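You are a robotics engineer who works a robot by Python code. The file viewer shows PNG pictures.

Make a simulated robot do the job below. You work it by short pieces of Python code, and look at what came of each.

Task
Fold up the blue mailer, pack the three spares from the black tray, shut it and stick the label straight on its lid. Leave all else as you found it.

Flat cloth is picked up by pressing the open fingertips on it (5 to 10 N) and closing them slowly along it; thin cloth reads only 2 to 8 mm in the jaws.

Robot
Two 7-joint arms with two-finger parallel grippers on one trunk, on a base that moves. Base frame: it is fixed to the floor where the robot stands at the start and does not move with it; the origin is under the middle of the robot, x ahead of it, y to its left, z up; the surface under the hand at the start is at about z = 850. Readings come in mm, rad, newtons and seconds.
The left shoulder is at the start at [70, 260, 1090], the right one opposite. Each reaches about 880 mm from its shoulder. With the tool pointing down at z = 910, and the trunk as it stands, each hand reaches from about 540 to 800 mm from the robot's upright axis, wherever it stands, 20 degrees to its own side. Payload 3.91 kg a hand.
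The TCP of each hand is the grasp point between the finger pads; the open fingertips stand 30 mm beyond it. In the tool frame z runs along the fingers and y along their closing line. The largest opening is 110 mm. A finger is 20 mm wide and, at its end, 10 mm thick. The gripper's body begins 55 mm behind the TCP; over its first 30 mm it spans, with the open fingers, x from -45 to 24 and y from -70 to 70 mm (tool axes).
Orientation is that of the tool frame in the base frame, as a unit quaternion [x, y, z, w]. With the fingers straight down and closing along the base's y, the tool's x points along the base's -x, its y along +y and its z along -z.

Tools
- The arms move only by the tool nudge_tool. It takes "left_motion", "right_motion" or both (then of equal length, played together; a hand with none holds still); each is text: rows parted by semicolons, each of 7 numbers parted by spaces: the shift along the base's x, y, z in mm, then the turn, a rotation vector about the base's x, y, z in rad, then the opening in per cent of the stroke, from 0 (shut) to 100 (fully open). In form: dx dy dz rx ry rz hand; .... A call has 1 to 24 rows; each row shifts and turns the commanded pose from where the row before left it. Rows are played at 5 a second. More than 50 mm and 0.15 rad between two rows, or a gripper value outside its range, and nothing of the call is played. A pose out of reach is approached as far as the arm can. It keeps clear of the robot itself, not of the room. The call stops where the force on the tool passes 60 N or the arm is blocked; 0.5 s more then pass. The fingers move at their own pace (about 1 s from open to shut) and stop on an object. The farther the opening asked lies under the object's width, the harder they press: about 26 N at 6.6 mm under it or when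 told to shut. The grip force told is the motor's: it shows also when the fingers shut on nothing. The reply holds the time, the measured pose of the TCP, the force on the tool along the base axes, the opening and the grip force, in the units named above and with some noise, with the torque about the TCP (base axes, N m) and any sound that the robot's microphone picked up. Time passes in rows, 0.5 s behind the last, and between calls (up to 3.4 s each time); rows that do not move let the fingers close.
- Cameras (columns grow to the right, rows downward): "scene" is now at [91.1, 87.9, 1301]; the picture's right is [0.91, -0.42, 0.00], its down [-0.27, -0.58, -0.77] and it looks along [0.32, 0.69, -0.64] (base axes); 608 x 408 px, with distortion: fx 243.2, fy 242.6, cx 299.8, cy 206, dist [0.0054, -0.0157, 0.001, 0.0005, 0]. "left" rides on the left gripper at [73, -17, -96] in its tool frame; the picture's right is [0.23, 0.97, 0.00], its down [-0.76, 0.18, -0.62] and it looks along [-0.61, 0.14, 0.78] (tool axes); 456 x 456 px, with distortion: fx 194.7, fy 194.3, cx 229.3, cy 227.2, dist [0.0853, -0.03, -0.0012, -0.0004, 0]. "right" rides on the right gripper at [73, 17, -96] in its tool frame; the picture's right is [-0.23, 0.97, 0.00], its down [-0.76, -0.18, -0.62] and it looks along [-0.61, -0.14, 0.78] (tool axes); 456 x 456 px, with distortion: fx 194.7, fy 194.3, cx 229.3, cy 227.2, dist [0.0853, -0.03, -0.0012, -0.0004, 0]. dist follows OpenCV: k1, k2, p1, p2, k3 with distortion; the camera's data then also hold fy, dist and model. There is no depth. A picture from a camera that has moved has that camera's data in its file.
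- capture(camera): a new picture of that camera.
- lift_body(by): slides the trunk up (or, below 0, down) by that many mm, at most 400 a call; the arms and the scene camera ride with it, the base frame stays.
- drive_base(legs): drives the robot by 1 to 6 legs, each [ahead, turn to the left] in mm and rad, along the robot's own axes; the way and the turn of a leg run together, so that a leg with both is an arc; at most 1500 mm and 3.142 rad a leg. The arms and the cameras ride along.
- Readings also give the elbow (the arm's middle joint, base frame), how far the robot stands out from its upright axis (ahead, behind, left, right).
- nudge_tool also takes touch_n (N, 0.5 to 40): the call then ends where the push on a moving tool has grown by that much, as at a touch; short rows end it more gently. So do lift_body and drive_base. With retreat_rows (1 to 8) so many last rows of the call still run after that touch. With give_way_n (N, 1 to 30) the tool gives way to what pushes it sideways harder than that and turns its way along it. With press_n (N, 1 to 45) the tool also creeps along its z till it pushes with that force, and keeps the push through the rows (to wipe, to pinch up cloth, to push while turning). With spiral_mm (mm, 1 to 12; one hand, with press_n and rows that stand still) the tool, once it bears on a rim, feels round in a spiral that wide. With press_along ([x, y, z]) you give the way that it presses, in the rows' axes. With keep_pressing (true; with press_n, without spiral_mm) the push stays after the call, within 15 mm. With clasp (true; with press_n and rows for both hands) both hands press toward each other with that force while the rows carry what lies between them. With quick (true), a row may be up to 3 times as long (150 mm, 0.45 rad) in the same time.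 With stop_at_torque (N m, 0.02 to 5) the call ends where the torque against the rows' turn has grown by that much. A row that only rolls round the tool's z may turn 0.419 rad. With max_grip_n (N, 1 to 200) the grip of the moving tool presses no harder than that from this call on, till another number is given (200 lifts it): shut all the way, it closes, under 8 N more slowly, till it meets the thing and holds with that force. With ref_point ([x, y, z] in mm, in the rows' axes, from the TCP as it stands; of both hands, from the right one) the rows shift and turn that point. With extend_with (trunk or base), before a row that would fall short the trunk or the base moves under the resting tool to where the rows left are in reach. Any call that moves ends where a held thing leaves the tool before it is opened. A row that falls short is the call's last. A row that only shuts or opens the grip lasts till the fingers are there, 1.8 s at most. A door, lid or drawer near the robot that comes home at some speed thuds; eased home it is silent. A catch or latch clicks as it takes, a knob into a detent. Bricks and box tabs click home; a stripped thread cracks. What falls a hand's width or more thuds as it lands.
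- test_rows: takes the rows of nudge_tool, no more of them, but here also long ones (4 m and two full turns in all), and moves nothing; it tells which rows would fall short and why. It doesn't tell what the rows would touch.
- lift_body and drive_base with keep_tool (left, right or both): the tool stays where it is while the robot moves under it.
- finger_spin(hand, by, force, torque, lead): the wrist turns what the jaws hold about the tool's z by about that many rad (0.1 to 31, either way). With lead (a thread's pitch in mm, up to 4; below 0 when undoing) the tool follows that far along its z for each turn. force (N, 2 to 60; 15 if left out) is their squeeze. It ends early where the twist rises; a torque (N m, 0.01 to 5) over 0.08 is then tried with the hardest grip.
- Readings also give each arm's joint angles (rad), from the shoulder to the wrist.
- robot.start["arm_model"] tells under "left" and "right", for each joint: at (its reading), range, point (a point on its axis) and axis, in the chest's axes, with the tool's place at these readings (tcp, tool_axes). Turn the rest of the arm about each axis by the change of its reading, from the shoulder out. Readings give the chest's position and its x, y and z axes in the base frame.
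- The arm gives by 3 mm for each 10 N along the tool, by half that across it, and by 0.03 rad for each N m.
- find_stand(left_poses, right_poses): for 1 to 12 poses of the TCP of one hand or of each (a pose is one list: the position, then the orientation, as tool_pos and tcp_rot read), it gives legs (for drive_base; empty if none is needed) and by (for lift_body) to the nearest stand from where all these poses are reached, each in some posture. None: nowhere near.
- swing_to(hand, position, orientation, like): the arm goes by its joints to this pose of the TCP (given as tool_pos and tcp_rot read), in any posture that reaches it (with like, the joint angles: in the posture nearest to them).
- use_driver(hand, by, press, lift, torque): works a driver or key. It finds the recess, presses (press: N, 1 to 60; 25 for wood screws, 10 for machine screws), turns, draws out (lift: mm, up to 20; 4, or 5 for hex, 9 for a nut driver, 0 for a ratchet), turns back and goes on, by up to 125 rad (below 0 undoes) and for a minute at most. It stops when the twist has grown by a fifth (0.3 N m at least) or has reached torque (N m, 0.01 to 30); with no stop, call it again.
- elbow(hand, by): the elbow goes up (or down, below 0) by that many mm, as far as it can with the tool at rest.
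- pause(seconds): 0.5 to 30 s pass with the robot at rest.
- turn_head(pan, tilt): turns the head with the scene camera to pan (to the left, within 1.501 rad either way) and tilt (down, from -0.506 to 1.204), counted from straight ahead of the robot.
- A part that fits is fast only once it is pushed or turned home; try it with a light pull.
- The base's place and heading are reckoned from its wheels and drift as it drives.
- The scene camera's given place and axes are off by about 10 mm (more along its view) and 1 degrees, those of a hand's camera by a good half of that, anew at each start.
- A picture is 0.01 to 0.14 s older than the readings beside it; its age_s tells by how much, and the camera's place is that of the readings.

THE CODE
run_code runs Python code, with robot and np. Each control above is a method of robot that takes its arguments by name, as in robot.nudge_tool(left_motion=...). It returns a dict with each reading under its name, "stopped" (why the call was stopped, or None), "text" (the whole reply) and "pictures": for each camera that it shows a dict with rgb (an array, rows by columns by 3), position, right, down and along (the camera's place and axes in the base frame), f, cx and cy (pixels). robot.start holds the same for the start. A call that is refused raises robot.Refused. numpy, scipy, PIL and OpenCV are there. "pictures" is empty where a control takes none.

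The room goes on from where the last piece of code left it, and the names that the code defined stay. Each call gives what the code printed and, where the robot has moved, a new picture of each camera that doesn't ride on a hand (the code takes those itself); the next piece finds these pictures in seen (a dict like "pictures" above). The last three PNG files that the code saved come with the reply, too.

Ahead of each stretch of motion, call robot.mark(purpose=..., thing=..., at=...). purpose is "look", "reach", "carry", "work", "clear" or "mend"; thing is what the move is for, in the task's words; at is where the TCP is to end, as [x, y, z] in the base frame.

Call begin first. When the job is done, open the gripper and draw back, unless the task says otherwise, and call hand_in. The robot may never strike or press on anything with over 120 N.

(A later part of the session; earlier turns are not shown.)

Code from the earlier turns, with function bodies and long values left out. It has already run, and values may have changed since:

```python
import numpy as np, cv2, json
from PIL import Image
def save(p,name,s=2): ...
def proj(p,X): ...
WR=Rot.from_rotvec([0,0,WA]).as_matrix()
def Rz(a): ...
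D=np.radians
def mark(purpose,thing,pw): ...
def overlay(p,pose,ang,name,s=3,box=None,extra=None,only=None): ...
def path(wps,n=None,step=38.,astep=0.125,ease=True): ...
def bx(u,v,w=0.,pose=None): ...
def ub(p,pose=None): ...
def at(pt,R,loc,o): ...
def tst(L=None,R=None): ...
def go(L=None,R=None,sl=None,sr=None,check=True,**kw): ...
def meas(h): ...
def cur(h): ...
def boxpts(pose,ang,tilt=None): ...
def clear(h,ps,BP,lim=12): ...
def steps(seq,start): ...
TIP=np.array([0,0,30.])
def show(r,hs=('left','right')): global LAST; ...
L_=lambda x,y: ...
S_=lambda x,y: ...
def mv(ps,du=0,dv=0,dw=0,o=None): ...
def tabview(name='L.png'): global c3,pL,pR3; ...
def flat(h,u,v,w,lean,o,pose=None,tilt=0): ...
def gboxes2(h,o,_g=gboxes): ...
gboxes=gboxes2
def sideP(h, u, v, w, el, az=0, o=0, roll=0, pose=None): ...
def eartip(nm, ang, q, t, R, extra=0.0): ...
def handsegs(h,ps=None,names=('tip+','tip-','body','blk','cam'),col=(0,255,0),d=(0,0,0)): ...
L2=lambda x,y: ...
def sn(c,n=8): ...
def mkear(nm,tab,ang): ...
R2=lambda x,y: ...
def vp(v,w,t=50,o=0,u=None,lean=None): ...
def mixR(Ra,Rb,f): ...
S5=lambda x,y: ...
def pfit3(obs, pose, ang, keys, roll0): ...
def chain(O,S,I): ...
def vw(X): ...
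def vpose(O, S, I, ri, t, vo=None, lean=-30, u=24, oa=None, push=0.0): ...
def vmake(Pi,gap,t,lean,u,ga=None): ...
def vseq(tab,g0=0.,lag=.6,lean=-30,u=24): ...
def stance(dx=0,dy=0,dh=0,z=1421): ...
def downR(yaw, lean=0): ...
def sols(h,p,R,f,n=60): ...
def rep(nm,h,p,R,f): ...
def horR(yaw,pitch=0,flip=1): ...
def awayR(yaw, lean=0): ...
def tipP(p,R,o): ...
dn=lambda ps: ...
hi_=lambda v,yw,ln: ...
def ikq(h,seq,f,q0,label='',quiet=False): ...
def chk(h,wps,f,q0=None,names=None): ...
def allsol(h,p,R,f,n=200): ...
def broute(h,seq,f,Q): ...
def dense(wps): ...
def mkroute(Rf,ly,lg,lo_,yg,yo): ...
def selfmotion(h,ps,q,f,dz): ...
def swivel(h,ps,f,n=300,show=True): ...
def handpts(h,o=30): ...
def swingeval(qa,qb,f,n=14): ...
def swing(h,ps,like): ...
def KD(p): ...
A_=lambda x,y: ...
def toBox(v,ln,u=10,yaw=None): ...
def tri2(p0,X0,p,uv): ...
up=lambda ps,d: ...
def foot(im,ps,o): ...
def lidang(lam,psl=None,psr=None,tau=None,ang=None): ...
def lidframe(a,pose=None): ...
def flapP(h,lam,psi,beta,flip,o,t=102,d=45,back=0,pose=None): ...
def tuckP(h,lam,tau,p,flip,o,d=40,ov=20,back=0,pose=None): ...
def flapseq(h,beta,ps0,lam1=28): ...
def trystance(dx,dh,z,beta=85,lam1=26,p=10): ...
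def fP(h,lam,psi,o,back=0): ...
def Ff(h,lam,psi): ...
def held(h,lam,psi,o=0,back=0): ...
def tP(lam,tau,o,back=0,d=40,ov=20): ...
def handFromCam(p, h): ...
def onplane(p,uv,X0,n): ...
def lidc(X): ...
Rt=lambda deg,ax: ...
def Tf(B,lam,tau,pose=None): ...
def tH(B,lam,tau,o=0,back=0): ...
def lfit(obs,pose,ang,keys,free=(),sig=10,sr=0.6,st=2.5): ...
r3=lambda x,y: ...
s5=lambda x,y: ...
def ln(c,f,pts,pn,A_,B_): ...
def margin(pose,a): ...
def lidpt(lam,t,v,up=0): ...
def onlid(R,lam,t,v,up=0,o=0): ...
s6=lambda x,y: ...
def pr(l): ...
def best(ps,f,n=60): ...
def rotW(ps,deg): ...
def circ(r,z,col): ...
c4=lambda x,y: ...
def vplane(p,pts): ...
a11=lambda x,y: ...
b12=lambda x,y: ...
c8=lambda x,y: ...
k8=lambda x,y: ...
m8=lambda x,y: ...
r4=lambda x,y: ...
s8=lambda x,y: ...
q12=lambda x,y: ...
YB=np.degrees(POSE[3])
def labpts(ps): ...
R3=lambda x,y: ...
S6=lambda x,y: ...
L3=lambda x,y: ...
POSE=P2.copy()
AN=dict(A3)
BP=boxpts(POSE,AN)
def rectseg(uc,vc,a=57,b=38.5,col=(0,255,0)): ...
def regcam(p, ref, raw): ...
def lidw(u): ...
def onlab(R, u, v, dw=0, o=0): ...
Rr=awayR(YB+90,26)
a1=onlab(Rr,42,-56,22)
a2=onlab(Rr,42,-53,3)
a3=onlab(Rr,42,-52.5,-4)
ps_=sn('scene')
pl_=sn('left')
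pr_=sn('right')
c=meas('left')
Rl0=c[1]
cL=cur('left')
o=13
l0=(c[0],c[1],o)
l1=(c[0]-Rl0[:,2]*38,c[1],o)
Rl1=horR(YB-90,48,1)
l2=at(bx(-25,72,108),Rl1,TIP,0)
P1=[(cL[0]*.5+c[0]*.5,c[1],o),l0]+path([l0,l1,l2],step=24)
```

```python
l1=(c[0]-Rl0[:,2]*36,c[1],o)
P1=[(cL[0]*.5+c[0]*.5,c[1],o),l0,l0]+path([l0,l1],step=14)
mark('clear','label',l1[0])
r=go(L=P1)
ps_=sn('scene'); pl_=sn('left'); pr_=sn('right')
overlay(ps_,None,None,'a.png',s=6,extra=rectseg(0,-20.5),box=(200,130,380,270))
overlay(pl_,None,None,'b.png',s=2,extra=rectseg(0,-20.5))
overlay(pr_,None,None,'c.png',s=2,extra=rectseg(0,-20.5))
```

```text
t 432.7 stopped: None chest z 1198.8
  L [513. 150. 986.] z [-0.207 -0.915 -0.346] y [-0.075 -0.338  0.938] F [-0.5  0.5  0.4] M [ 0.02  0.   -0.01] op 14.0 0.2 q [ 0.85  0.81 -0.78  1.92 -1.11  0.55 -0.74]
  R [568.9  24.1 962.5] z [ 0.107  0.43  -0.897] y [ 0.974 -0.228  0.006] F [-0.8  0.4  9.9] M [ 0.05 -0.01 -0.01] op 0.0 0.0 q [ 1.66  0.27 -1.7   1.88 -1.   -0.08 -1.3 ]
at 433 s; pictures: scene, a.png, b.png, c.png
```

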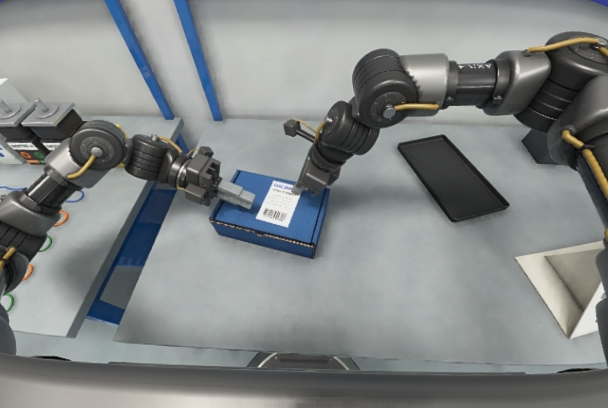

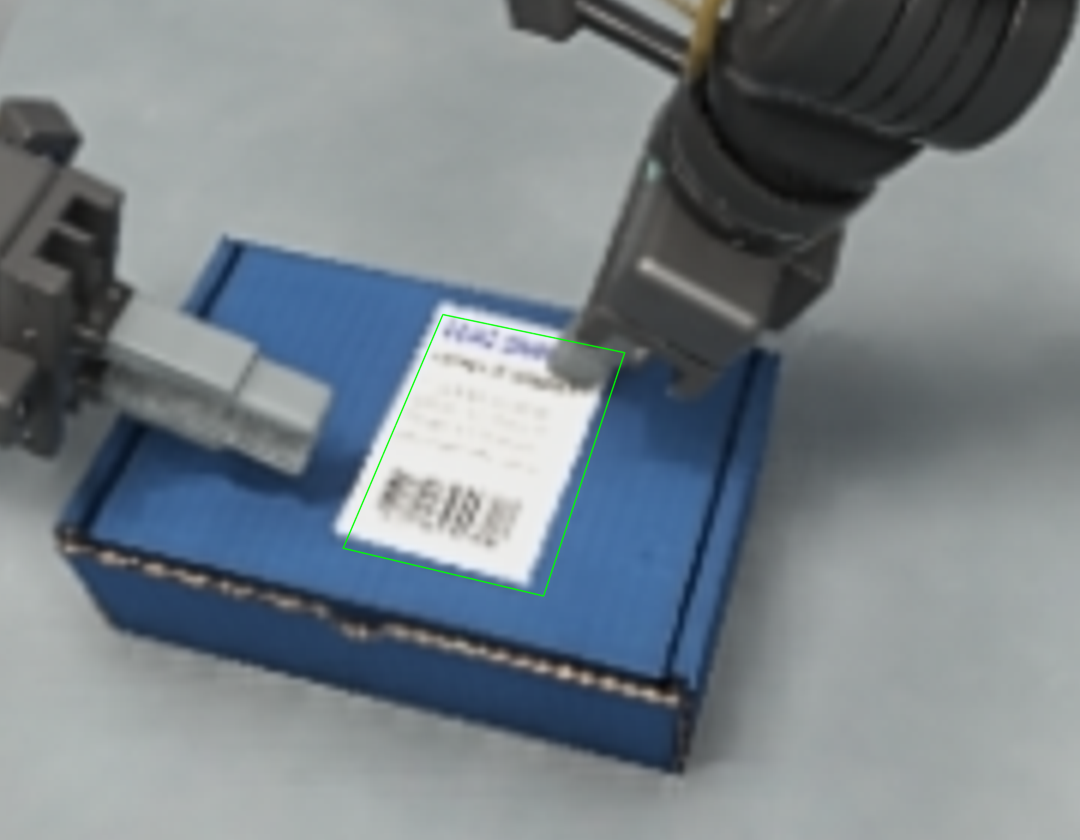

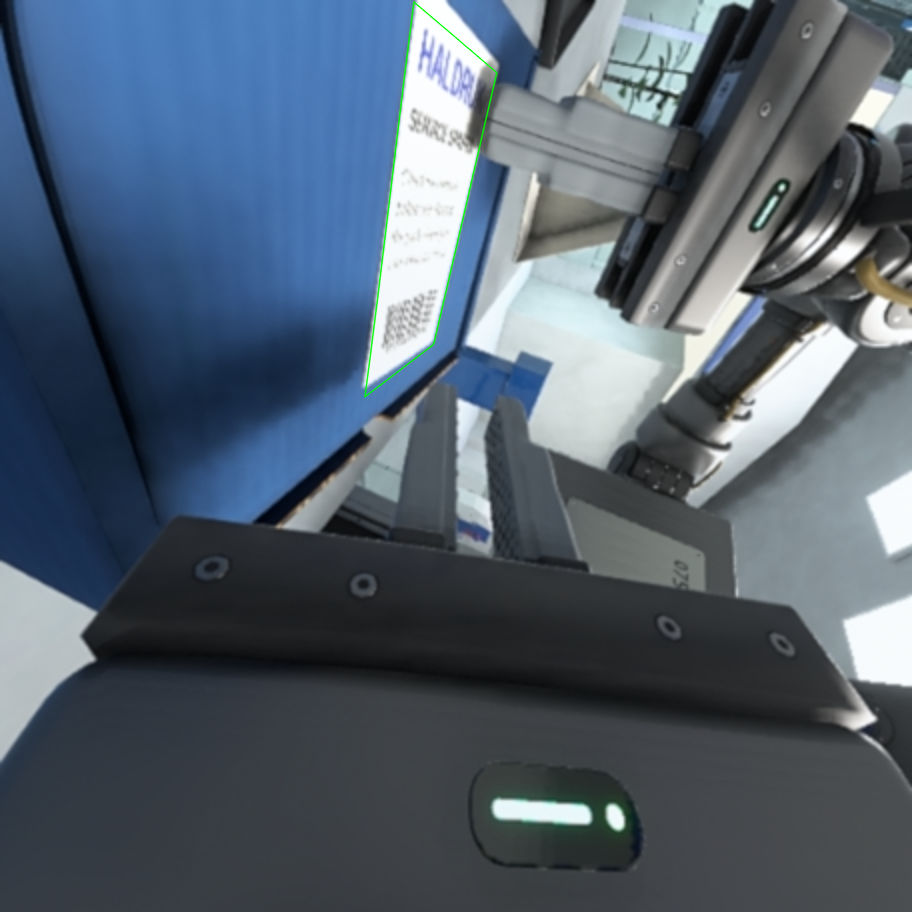

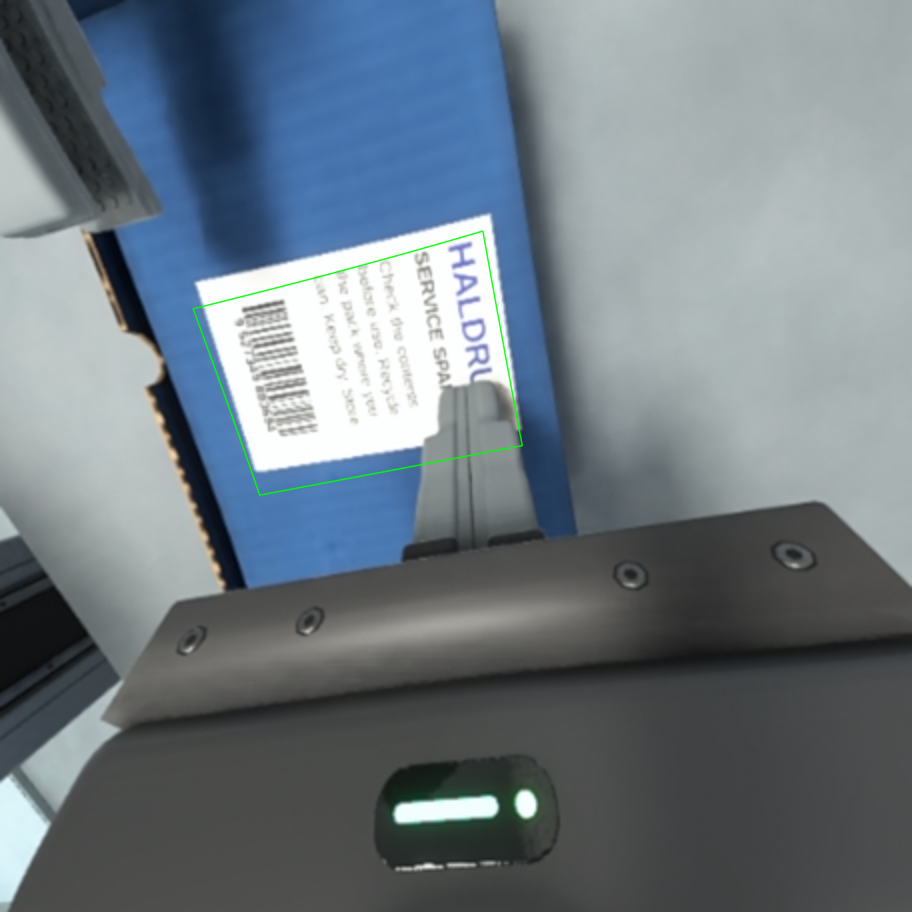

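```python
def lidortho(p,s=4,U=(-110,110),V=(-140,140)):
    us=np.arange(U[1],U[0],-1/s); vs=np.arange(V[1],V[0],-1/s)
    UU,VV=np.meshgrid(us,vs,indexing='ij')
    O=np.array(bx(0,0,0)); Rb=Rz(POSE[3])
    X=O+np.stack([UU,VV,lidw(UU)],-1).reshape(-1,3)@Rb.T
    q=proj(p,X).reshape(len(us),len(vs),2).astype(np.float32)
    return cv2.remap(p['rgb'],q[...,0],q[...,1],cv2.INTER_CUBIC),us,vs
def edgefit(im,us,vs,axis,c0,rng,half=7,ch=0):
    g=cv2.GaussianBlur(im[...,ch].astype(np.float32),(0,0),2)
    pts=[]
    if axis=='u':  # edge along u at v~c0
        j=np.where(abs(vs-c0)<half)[0]
        for i in np.where((us>rng[0])&(us<rng[1]))[0][::4]:
            d=np.abs(np.gradient(g[i,j])); w=np.maximum(d-.6*d.max(),0); pts.append((us[i],(w*vs[j]).sum()/w.sum()))
    else:
        i=np.where(abs(us-c0)<half)[0]
        for j in np.where((vs>rng[0])&(vs<rng[1]))[0][::4]:
            d=np.abs(np.gradient(g[i,j])); w=np.maximum(d-.6*d.max(),0); pts.append((vs[j],(w*us[i]).sum()/w.sum()))
    pts=np.array(pts); k,b=np.polyfit(pts[:,0],pts[:,1],1); res=np.std(pts[:,1]-k*pts[:,0]-b)
    ang=np.degrees(np.arctan(k))*(1 if axis=='u' else -1)
    return round(ang,2),round(k*np.mean(rng)+b,1),round(res,2)
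for nm,p,f in(('scene',ps_,'a.png'),('right',pr_,'b.png')):
    im,us,vs=lidortho(p); Image.fromarray(im).save(f)
    print(nm,'left',edgefit(im,us,vs,'u',24,(-48,52)),'right',edgefit(im,us,vs,'u',-52,(-48,10)),'near',edgefit(im,us,vs,'v',-53,(-45,18)),'far',edgefit(im,us,vs,'v',60,(-10,18)))
    print('   lid back edge',edgefit(im,us,vs,'v',78,(10,100) if nm=='scene' else (-60,100)))
```

```text
scene left (np.float64(-1.99), np.float64(22.6), np.float64(0.22)) right (np.float64(-2.49), np.float64(-53.2), np.float64(0.25)) near (np.float64(-2.48), np.float64(-53.0), np.float64(0.23)) far (np.float64(-1.77), np.float64(62.4), np.float64(0.27))
   lid back edge (np.float64(-0.2), np.float64(73.0), np.float64(0.27))
right left (np.float64(-2.08), np.float64(24.6), np.float64(0.04)) right (np.float64(-2.06), np.float64(-50.2), np.float64(0.09)) near (np.float64(-2.18), np.float64(-54.0), np.float64(0.06)) far (np.float64(-2.09), np.float64(59.9), np.float64(0.07))
code319:18: RuntimeWarning: invalid value encountered in scalar divide
  d=np.abs(np.gradient(g[i,j])); w=np.maximum(d-.6*d.max(),0); pts.append((vs[j],(w*us[i]).sum()/w.sum()))
   lid back edge (np.float64(nan), np.float64(nan), np.float64(nan))
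at 433 s; pictures: a.png, b.png
```

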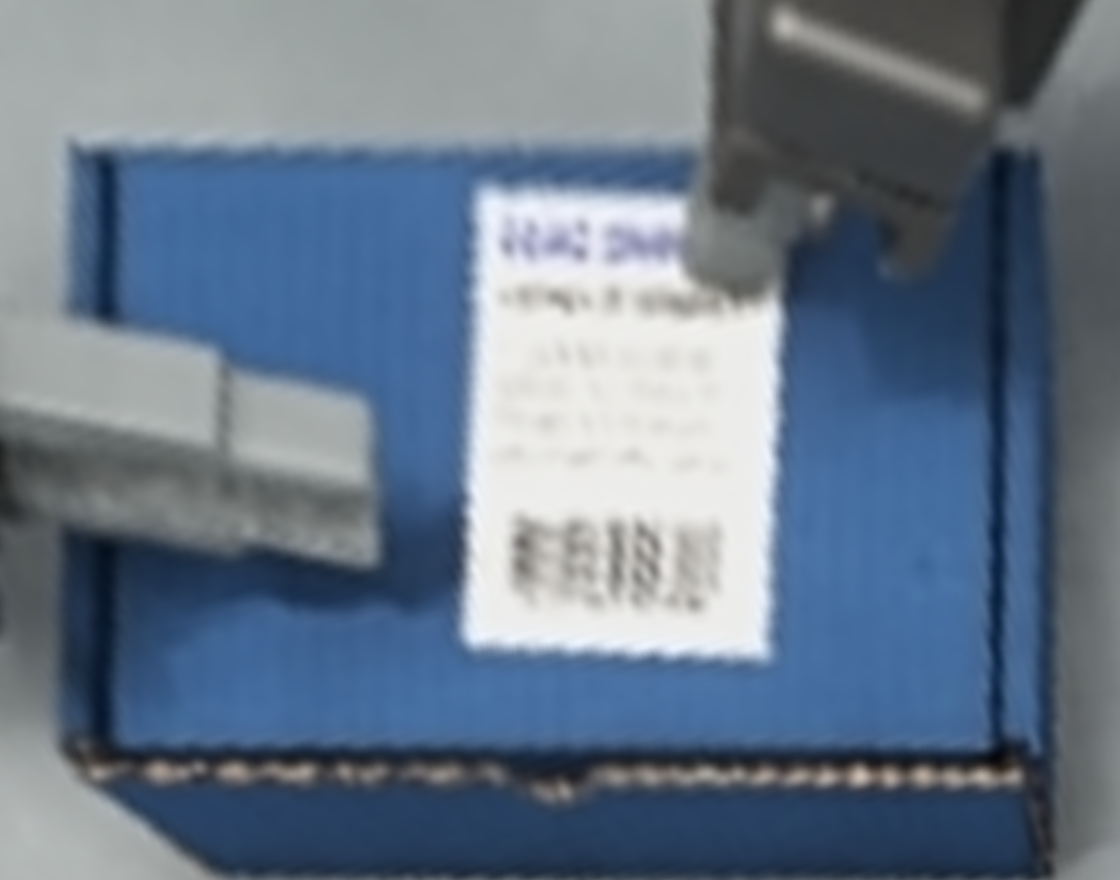

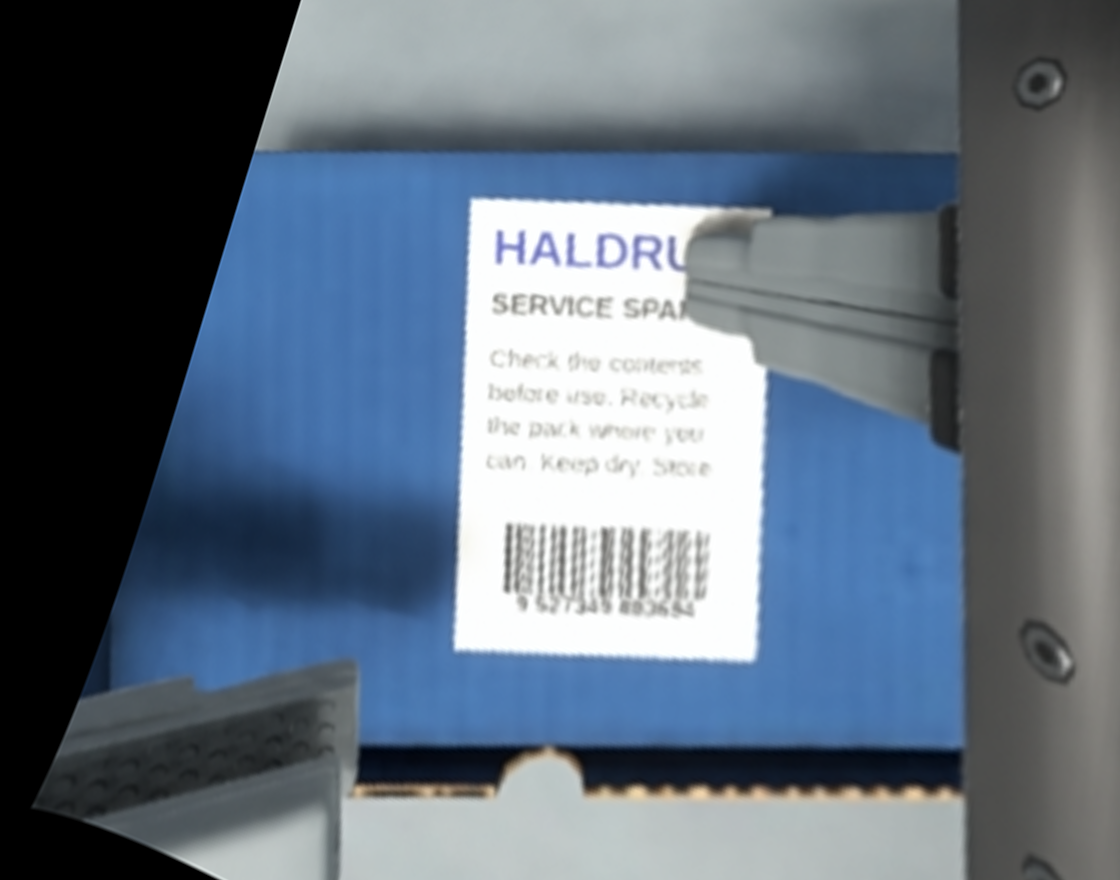

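```python
im,us,vs=lidortho(pr_)
print('back',edgefit(im,us,vs,'v',72,(-90,70),half=4),'front',edgefit(im,us,vs,'v',-76,(-95,-20),half=4,ch=2),edgefit(im,us,vs,'v',-76,(20,48),half=4,ch=2))
LC=np.array([3.,-12.8]); LA=D(-2.1)
def lab(a,b):
    return LC+np.array([a*np.cos(LA)-b*np.sin(LA),a*np.sin(LA)+b*np.cos(LA)])
def onlidL(R,u,v,dw=0,o=0):
    sy=10. if (R@np.array([0,10.,0]))[2]<0 else -10.
    return at(bx(u,v,lidw(u)+dw),R,[0,sy,30.],o)
Rl1=horR(YB-90,44,1)
c=cur('left')
h1=onlidL(Rl1,-6,66,16); h2=onlidL(Rl1,0,70,2); h3=onlidL(Rl1,0,68.5,-6)
PL=path([c,h1,h2],step=24)+[h3,h3,h3]
print(len(PL),steps(PL,c),tst(L=PL))
for ps in PL[::2]: print(ub(ps[0]+ps[1]@TIP).round(0),round(ps[2]),clear('left',ps,BP))
def hpts(h,ps):
    T,R,o=ps; g=np.array(np.meshgrid(*[np.linspace(-1,1,6)]*3)).reshape(3,-1).T
    return {n:T+(c_+(g*e)@Rb.T)@R.T for n,c_,e,Rb in gboxes(h,o)}
from scipy.spatial.distance import cdist
def hgap(pl,pr):
    A=hpts('left',pl); B=hpts('right',pr)
    return min((round(cdist(a,b).min()),na,nb) for na,a in A.items() for nb,b in B.items())
for a in(47,0,-47): print(a,hgap(h3,onlab(Rr,*lab(a,34),0)))
p,R,_=meas('right'); print('R edge now',ub(p+R@np.array([10. if (R@np.array([10.,0,0]))[2]<0 else -10.,0,30])).round(1))
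```

```text
back (np.float64(-0.02), np.float64(72.4), np.float64(0.65)) front (np.float64(-0.4), np.float64(-76.7), np.float64(0.07)) (np.float64(-0.4), np.float64(-76.4), np.float64(0.05))
9 (np.float64(11.609474755784955), 0.10440836463190074) every row is in reach
[-35.  32. 122.] 11 table 103(body) 
[-18.  48. 111.] 5 table 102(tip-) 
[-3. 61. 93.] 0 table 88(tip-) tip-/L:10
[-0. 62. 77.] 0 table 71(tip-) tip-/L:-4 tip+/L:1 fing-/L:12
[-0. 62. 77.] 0 table 71(tip-) tip-/L:-4 tip+/L:1 fing-/L:12
47 (36, 'tip+', 'tip-')
0 (15, 'tip+', 'tip+')
-47 (27, 'tip+', 'tip+')
R edge now [ 42.7 -50.6  79.7]
at 433 s; pictures: scene
```

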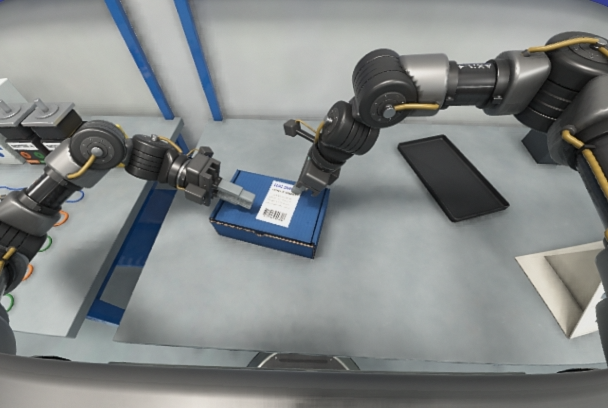

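```python
c=cur('left')
h1=onlidL(Rl1,-6,76,18); h2=onlidL(Rl1,0,82,4); h3=onlidL(Rl1,0,81,-4)
PL=path([c,h1,h2],step=24)+[h3,h3,h3]
print(len(PL),steps(PL,c)); print(a3[0].round(1),h3[0].round(1))
mark('work','blue mailer',h3[0])
r=go(L=PL)
ps_=sn('scene'); pl_=sn('left'); pr_=sn('right')
overlay(ps_,None,None,'a.png',s=6,box=(200,130,380,270))
save(pl_,'b.png'); im,us,vs=lidortho(pr_); Image.fromarray(im).save('c.png')
```

```text
9 (np.float64(13.143892179072557), 0.1050980940668963)
[568.1  22.5 955.8] [561.  180.3 951.2]
t 434.6 stopped: None chest z 1198.1
  L [558.9 180.8 954.2] z [-0.158 -0.706 -0.69 ] y [-0.161 -0.671  0.724] F [-1.   1.9 11. ] M [-0.13  0.05 -0.06] op 0.0 20.1 q [ 1.22  0.8  -1.17  1.78 -1.22  0.4  -0.8 ]
  R [568.8  24.1 962.5] z [ 0.11   0.431 -0.896] y [ 0.973 -0.229  0.009] F [1.9 0.7 9.4] M [ 0.02 -0.06  0.02] op 0.0 0.0 q [ 1.66  0.27 -1.7   1.88 -1.   -0.08 -1.3 ]
at 435 s; pictures: scene, a.png, b.png, c.png
```

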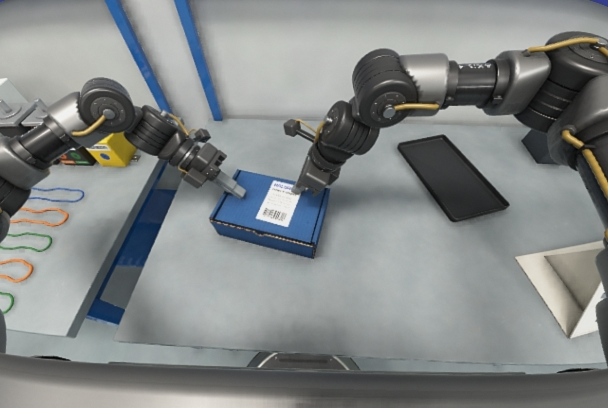

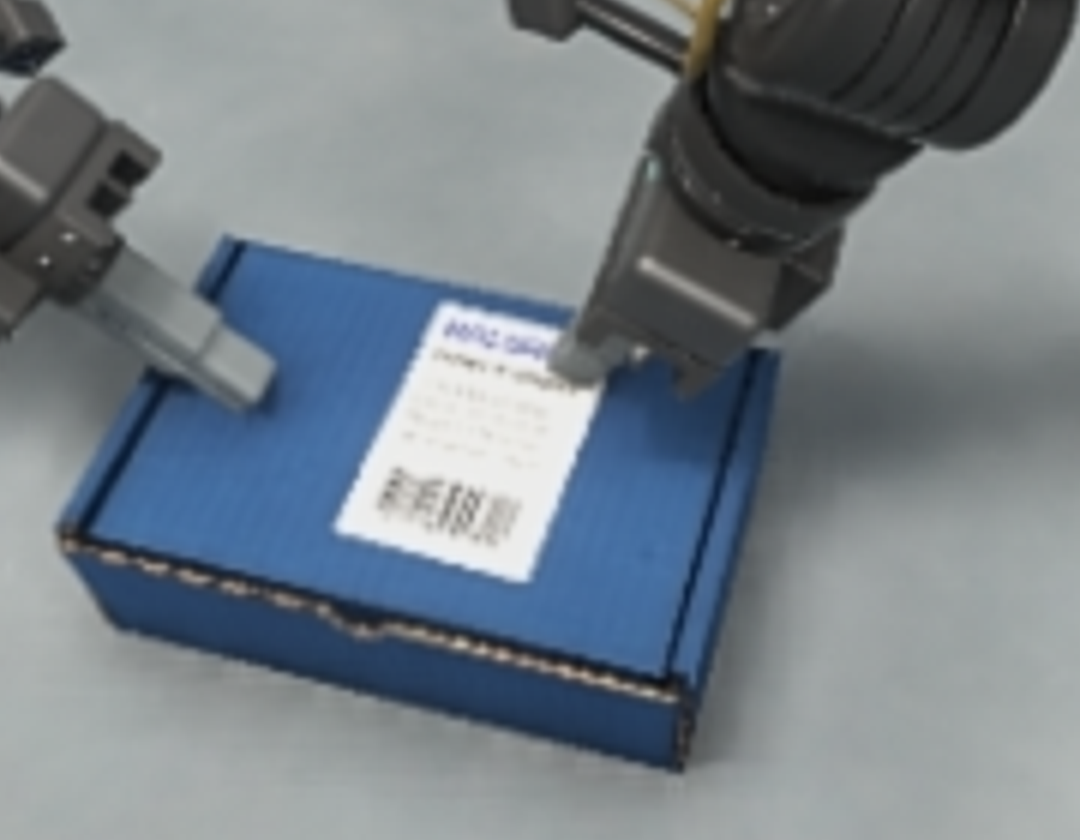

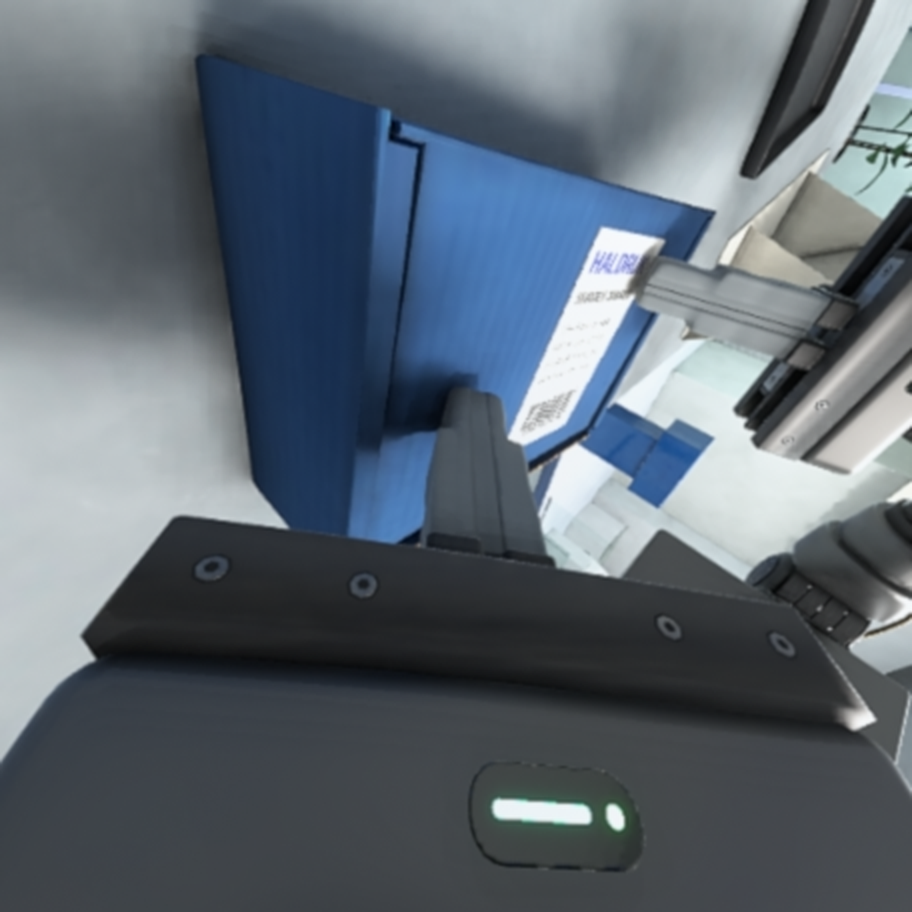

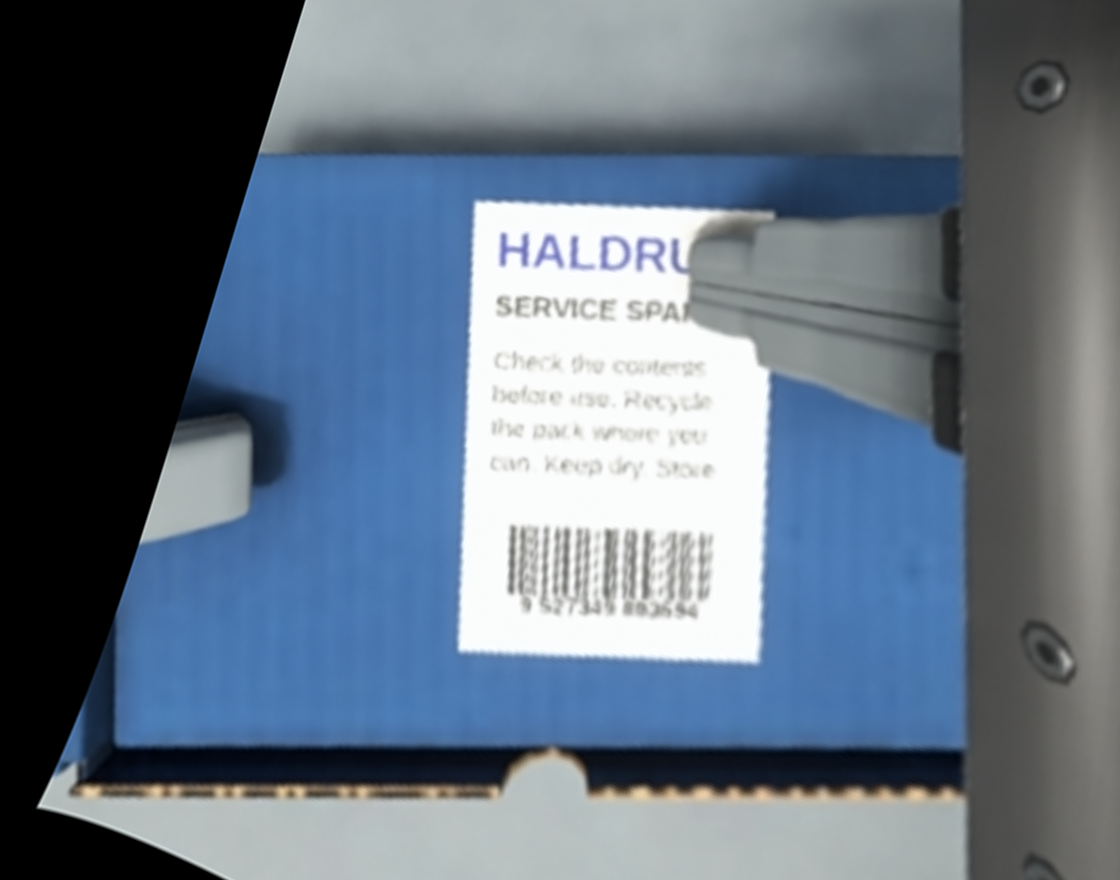

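```python
c=cur('right')
def Redge():
    p,R,_=meas('right'); return ub(p+R@np.array([10. if (R@np.array([10.,0,0]))[2]<0 else -10.,0,30]))
e0=Redge(); tg=lab(45.5,-17)
du,dv=tg-e0[:2]
s1=mv(c,du,dv,0.031*du+1.2)
PR=path([c,s1],n=4)
mark('work','label',s1[0])
r=go(R=PR,press_n=6,press_along=[0,0,-1])
print(Redge().round(1))
ps_=sn('scene'); pr_=sn('right')
im,us,vs=lidortho(pr_); Image.fromarray(im).save('c.png')
def labmeas(p,near=(-45,18),left=(-48,52),right=(-48,10)):
    im,us,vs=lidortho(p)
    print('left',edgefit(im,us,vs,'u',24,left),'right',edgefit(im,us,vs,'u',-52,right),'near',edgefit(im,us,vs,'v',-53,near))
labmeas(pr_); labmeas(ps_)
overlay(ps_,None,None,'a.png',s=6,box=(200,130,380,270))
```

```text
t 435.9 stopped: None chest z 1199.0
  L [559.1 181.  954.3] z [-0.155 -0.706 -0.691] y [-0.16  -0.673  0.723] F [ 0.5  3.4 10.8] M [-0.09  0.06 -0.03] op 0.0 20.5 q [ 1.22  0.8  -1.17  1.79 -1.22  0.4  -0.8 ]
  R [576.5  39.8 962.2] z [ 0.108  0.425 -0.899] y [ 0.973 -0.232  0.007] F [-1.8 -5.3  7.9] M [-0.14  0.03  0.01] op 0.0 0.1 q [ 1.66  0.22 -1.7   1.81 -1.01 -0.06 -1.31]
[ 46.6 -33.8  79.4]
left (np.float64(-1.97), np.float64(24.7), np.float64(0.06)) right (np.float64(-1.99), np.float64(-50.1), np.float64(0.1)) near (np.float64(-2.08), np.float64(-52.7), np.float64(0.07))
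left (np.float64(-2.07), np.float64(23.3), np.float64(0.31)) right (np.float64(-1.92), np.float64(-52.7), np.float64(0.24)) near (np.float64(-2.18), np.float64(-52.7), np.float64(0.21))
at 436 s; pictures: scene, c.png, a.png
```

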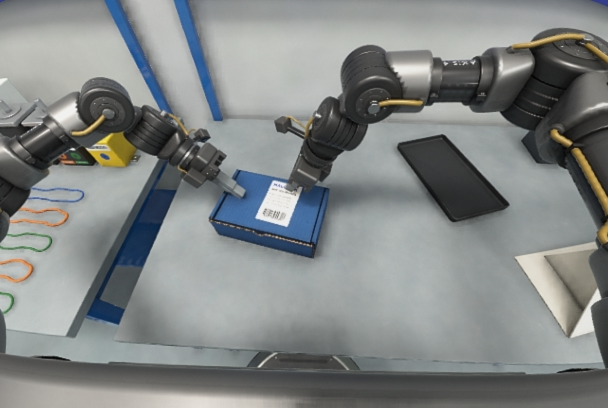

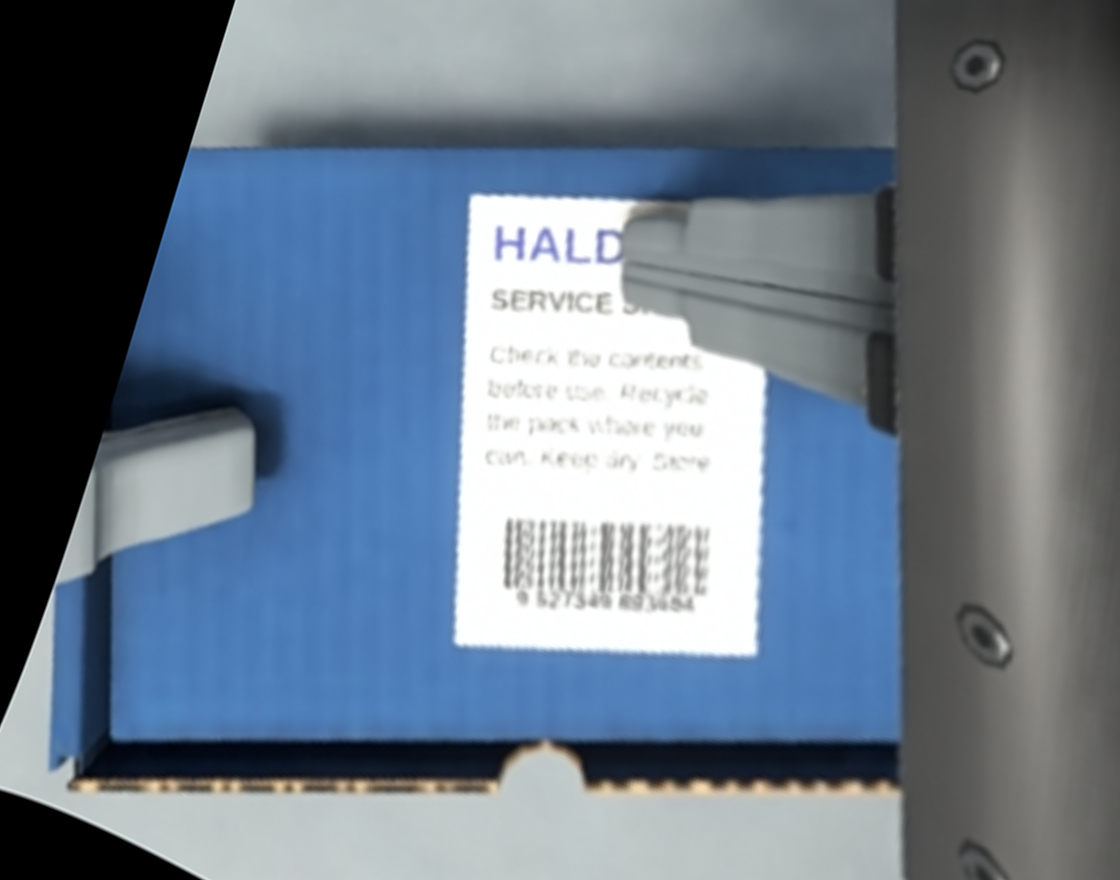

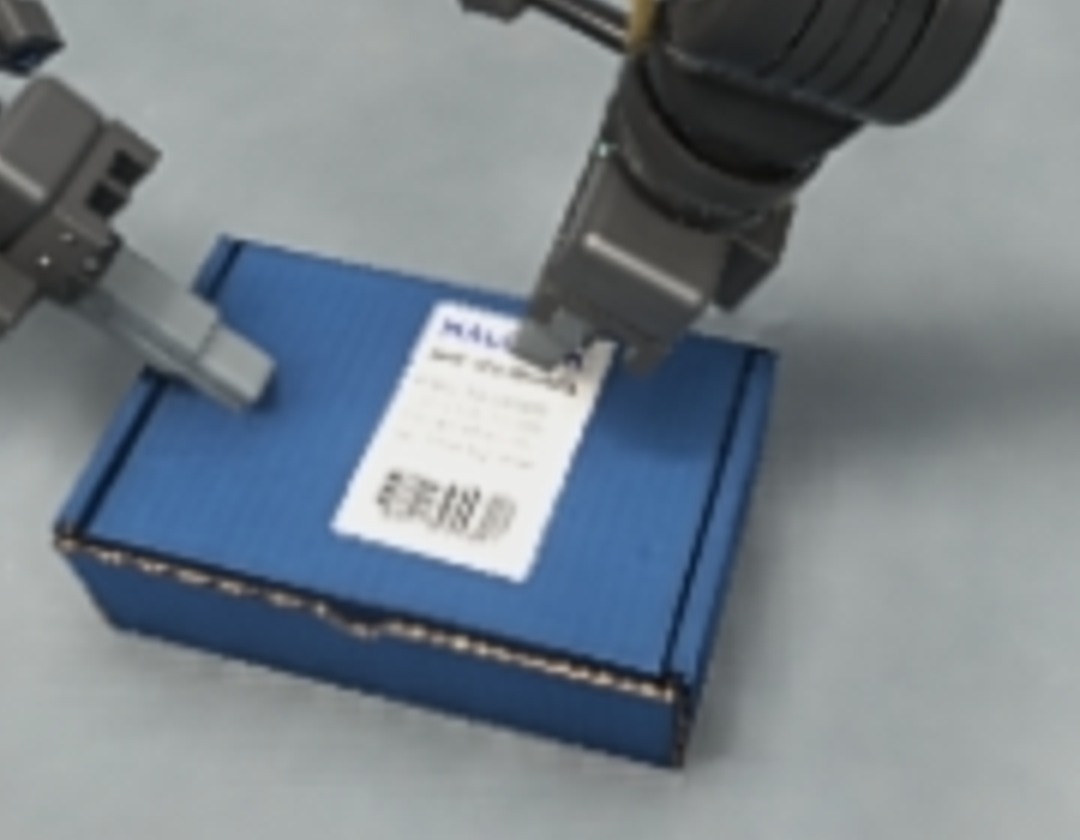

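```python
LC=np.array([3.8,-13.3])
def serp(pts):
    c=cur('right'); e0=Redge(); F=np.array(LAST['right_contact_force'])@WR
    e0c=e0[:2]+(Rz(POSE[3]).T@(c[0]-meas('right')[0]))[:2]
    out=[]
    for a,b in pts:
        du,dv=lab(a,b)-e0c; out.append(mv(c,du,dv,0.031*du))
    return out,c
fr=[.13,.37,.65,.89,1.]
def lane(a0,a,b0,b1): return [((a0+a)/2,b0),(a,b0)]+[(a,b0+(b1-b0)*f) for f in fr]
pts=[(45,-11),(46,6),(46,24),(46,34.5)]+lane(46,27.6,35,-35)+lane(27.6,9.2,-35,35)
PR,c=serp(pts); print(len(PR),steps(PR,c))
mark('work','label',PR[-1][0])
r=go(R=PR,press_n=6,press_along=[0,0,-1])
print(Redge().round(1))
ps_=sn('scene'); pr_=sn('right'); pl_=sn('left')
im,us,vs=lidortho(pr_); Image.fromarray(im).save('c.png')
labmeas(ps_,left=(-48,-10))
overlay(ps_,None,None,'a.png',s=6,box=(200,130,380,270)); save(pl_,'b.png')
```

```text
18 (np.float64(19.600012645854097), 0.0)
t 439.7 stopped: stopped in row 17 (right hand): the force on the tool passed its limit at 81 N (the readings are from after the stop); the commanded pose is now the measured one chest z 1197.3
  L [560.9 181.  954.7] z [-0.157 -0.709 -0.687] y [-0.162 -0.668  0.726] F [-1.7 -1.8  2.7] M [-0.09  0.02 -0.04] op 0.0 20.5 q [ 1.22  0.8  -1.17  1.79 -1.22  0.41 -0.8 ]
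  R [549.2  63.6 961.1] z [ 0.103  0.421 -0.901] y [ 0.974 -0.228  0.005] F [-0.7 -0.1  0.3] M [-0.03 -0.01  0.01] op 0.0 0.0 q [ 1.66  0.16 -1.67  1.86 -1.04 -0.11 -1.21]
  >> stops so far: 1, the hardest at 81 N
  >> stopped in row 17 (right hand): the force on the tool passed its limit at 81 N (the readings are from after the stop); the commanded pose is now the measured one
[ 14.6 -16.8  78.2]
left (np.float64(-2.87), np.float64(22.5), np.float64(0.25)) right (np.float64(-2.75), np.float64(-54.5), np.float64(0.24)) near (np.float64(-2.88), np.float64(-52.3), np.float64(0.25))
at 440 s; hardest force stop 81 N; pictures: scene, c.png, a.png, b.png
```

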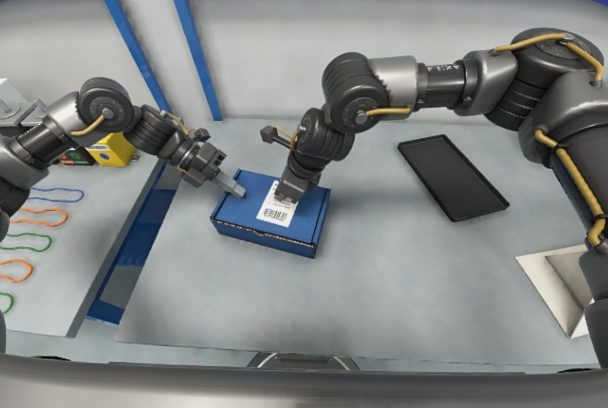

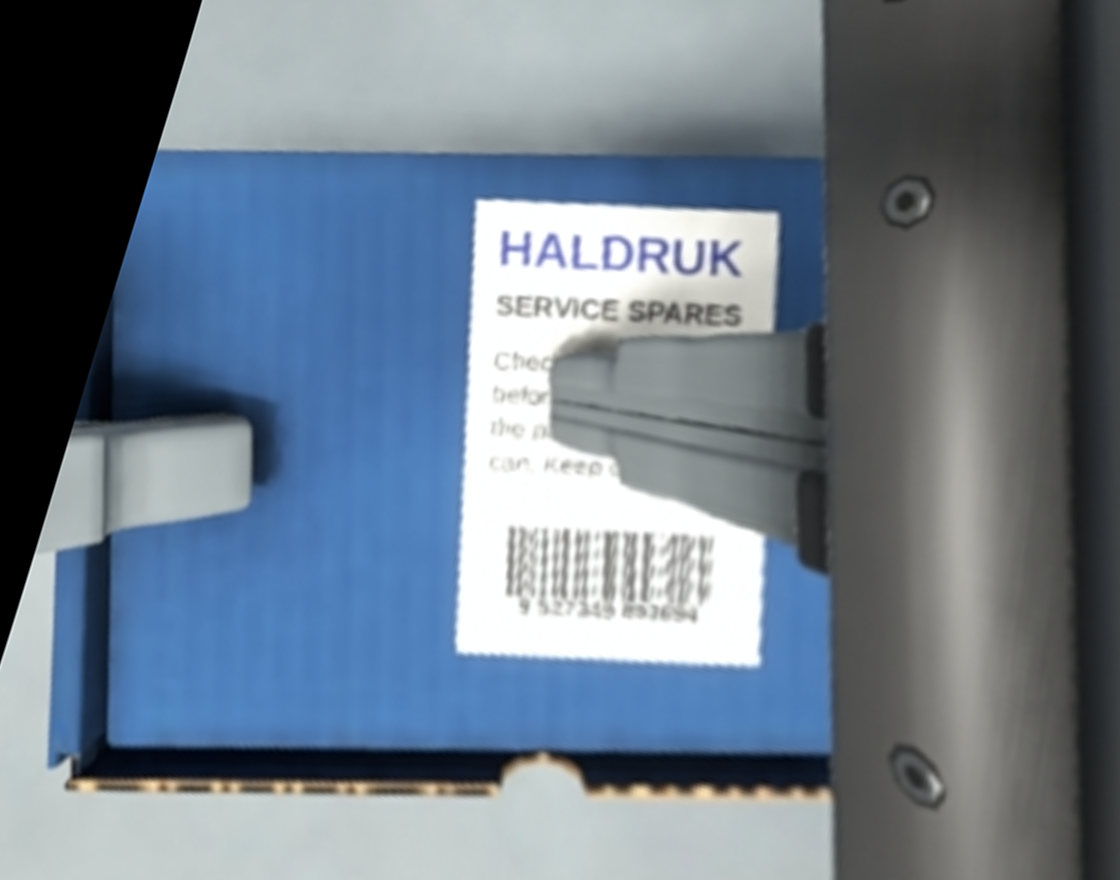

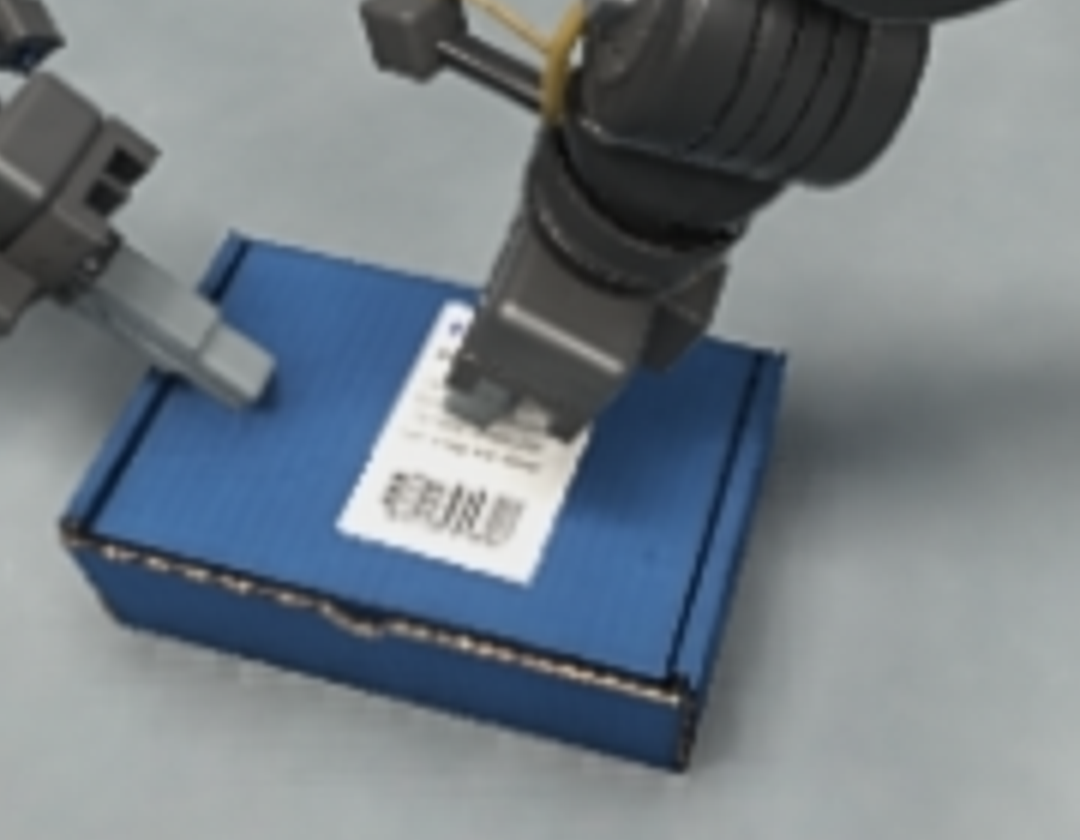

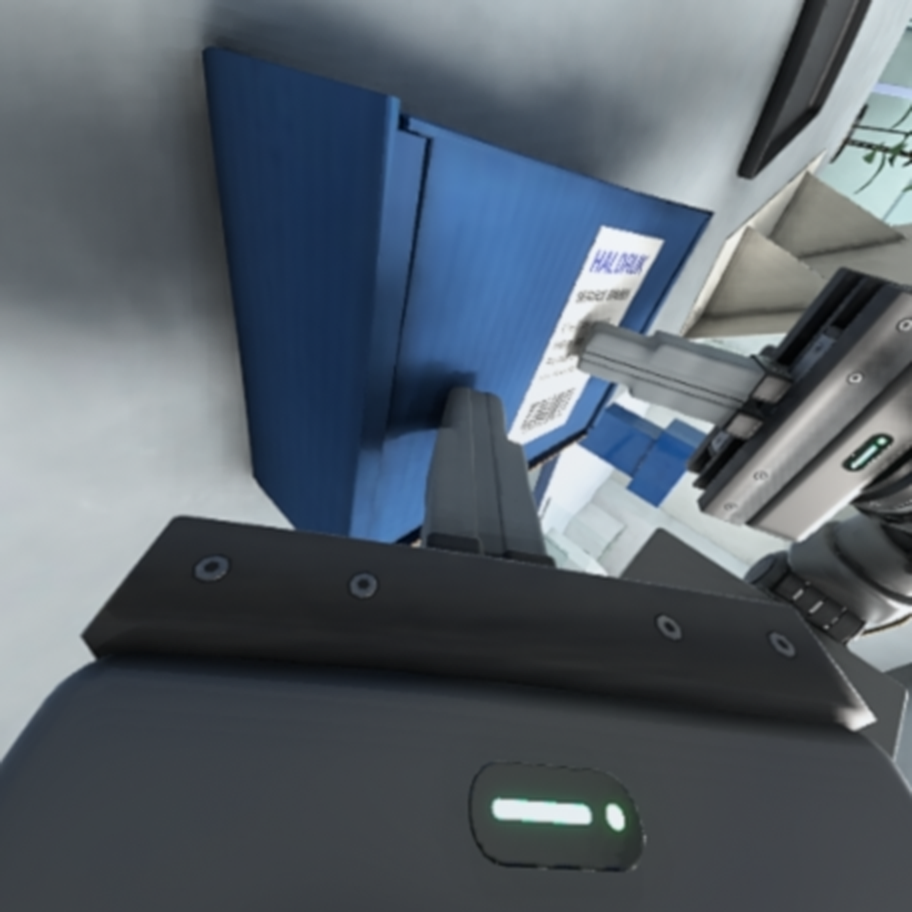

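```python
LC=np.array([3.3,-14.6]); LA=D(-2.8)
def hop(a,b,dw=2.7):
    c=cur('right'); e=onlab(Rr,*lab(a,b),dw)
    m1=(c[0]*.85+e[0]*.15+[0,0,8],Rr,0); m2=(c[0]*.12+e[0]*.88+[0,0,8],Rr,0)
    return path([c,m1,m2,e],step=17),c
def pull(a,b1):
    c=cur('right'); e0=Redge(); du,dv=lab(a,b1)-e0[:2]
    n=int(np.ceil(abs(dv)/5.5))
    return [c]+[mv(c,du*k/n,dv*k/n,0.031*du*k/n) for k in range(1,n+1)]
PR,c=hop(9.2,35); cl=cur('left')
PL=[mv(cl,0,-.5*k/len(PR),-3.2*k/len(PR)) for k in range(1,len(PR)+1)]
print(len(PR),steps(PR,c))
mark('mend','label',PR[-1][0])
r=go(L=PL,R=PR); print(Redge().round(1))
PR=pull(9.2,-12)
mark('work','label',PR[-1][0])
try:
    r=go(R=PR,press_n=6,press_along=[0,0,-1],touch_n=22)
except robot.Refused as e: print('refused',e)
print(Redge().round(1))
ps_=sn('scene'); pr_=sn('right')
im,us,vs=lidortho(pr_); Image.fromarray(im).save('c.png')
labmeas(ps_,left=(-48,-10))
```

```text
5 (np.float64(13.635866604029472), 0.005238098975338478)
t 441.7 stopped: None chest z 1197.5
  L [560.5 181.6 955. ] z [-0.156 -0.711 -0.685] y [-0.163 -0.666  0.728] F [-1.8  0.3  9.2] M [-0.15  0.07 -0.04] op 0.0 20.2 q [ 1.22  0.8  -1.17  1.79 -1.21  0.41 -0.8 ]
  R [556.6  99.5 961.7] z [ 0.095  0.43  -0.898] y [ 0.974 -0.227 -0.005] F [ 1.3  0.1 -0.3] M [-0.02 -0.03 -0.02] op 0.0 0.0 q [ 1.65  0.07 -1.67  1.74 -1.03 -0.09 -1.23]
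  >> stops so far: 1, the hardest at 81 N
[13.6 20.1 78.9]
t 444.2 stopped: None chest z 1198.8
  L [560.2 180.6 954.4] z [-0.156 -0.715 -0.682] y [-0.164 -0.662  0.731] F [-0.4 -1.   8.4] M [-0.15  0.01 -0.04] op 0.0 20.4 q [ 1.22  0.8  -1.17  1.79 -1.21  0.41 -0.8 ]
  R [543.   54.9 960.6] z [ 0.105  0.439 -0.892] y [ 0.974 -0.226  0.003] F [0.9 3.3 6.1] M [ 0.14 -0.03 -0.06] op 0.0 0.2 q [ 1.64  0.19 -1.66  1.91 -1.04 -0.14 -1.21]
  >> stops so far: 1, the hardest at 81 N
[ 10.5 -26.   77.8]
left (np.float64(-1.92), np.float64(21.6), np.float64(0.2)) right (np.float64(-0.85), np.float64(-55.2), np.float64(0.96)) near (np.float64(-3.17), np.float64(-52.4), np.float64(0.18))
at 444 s; pictures: scene, c.png
```

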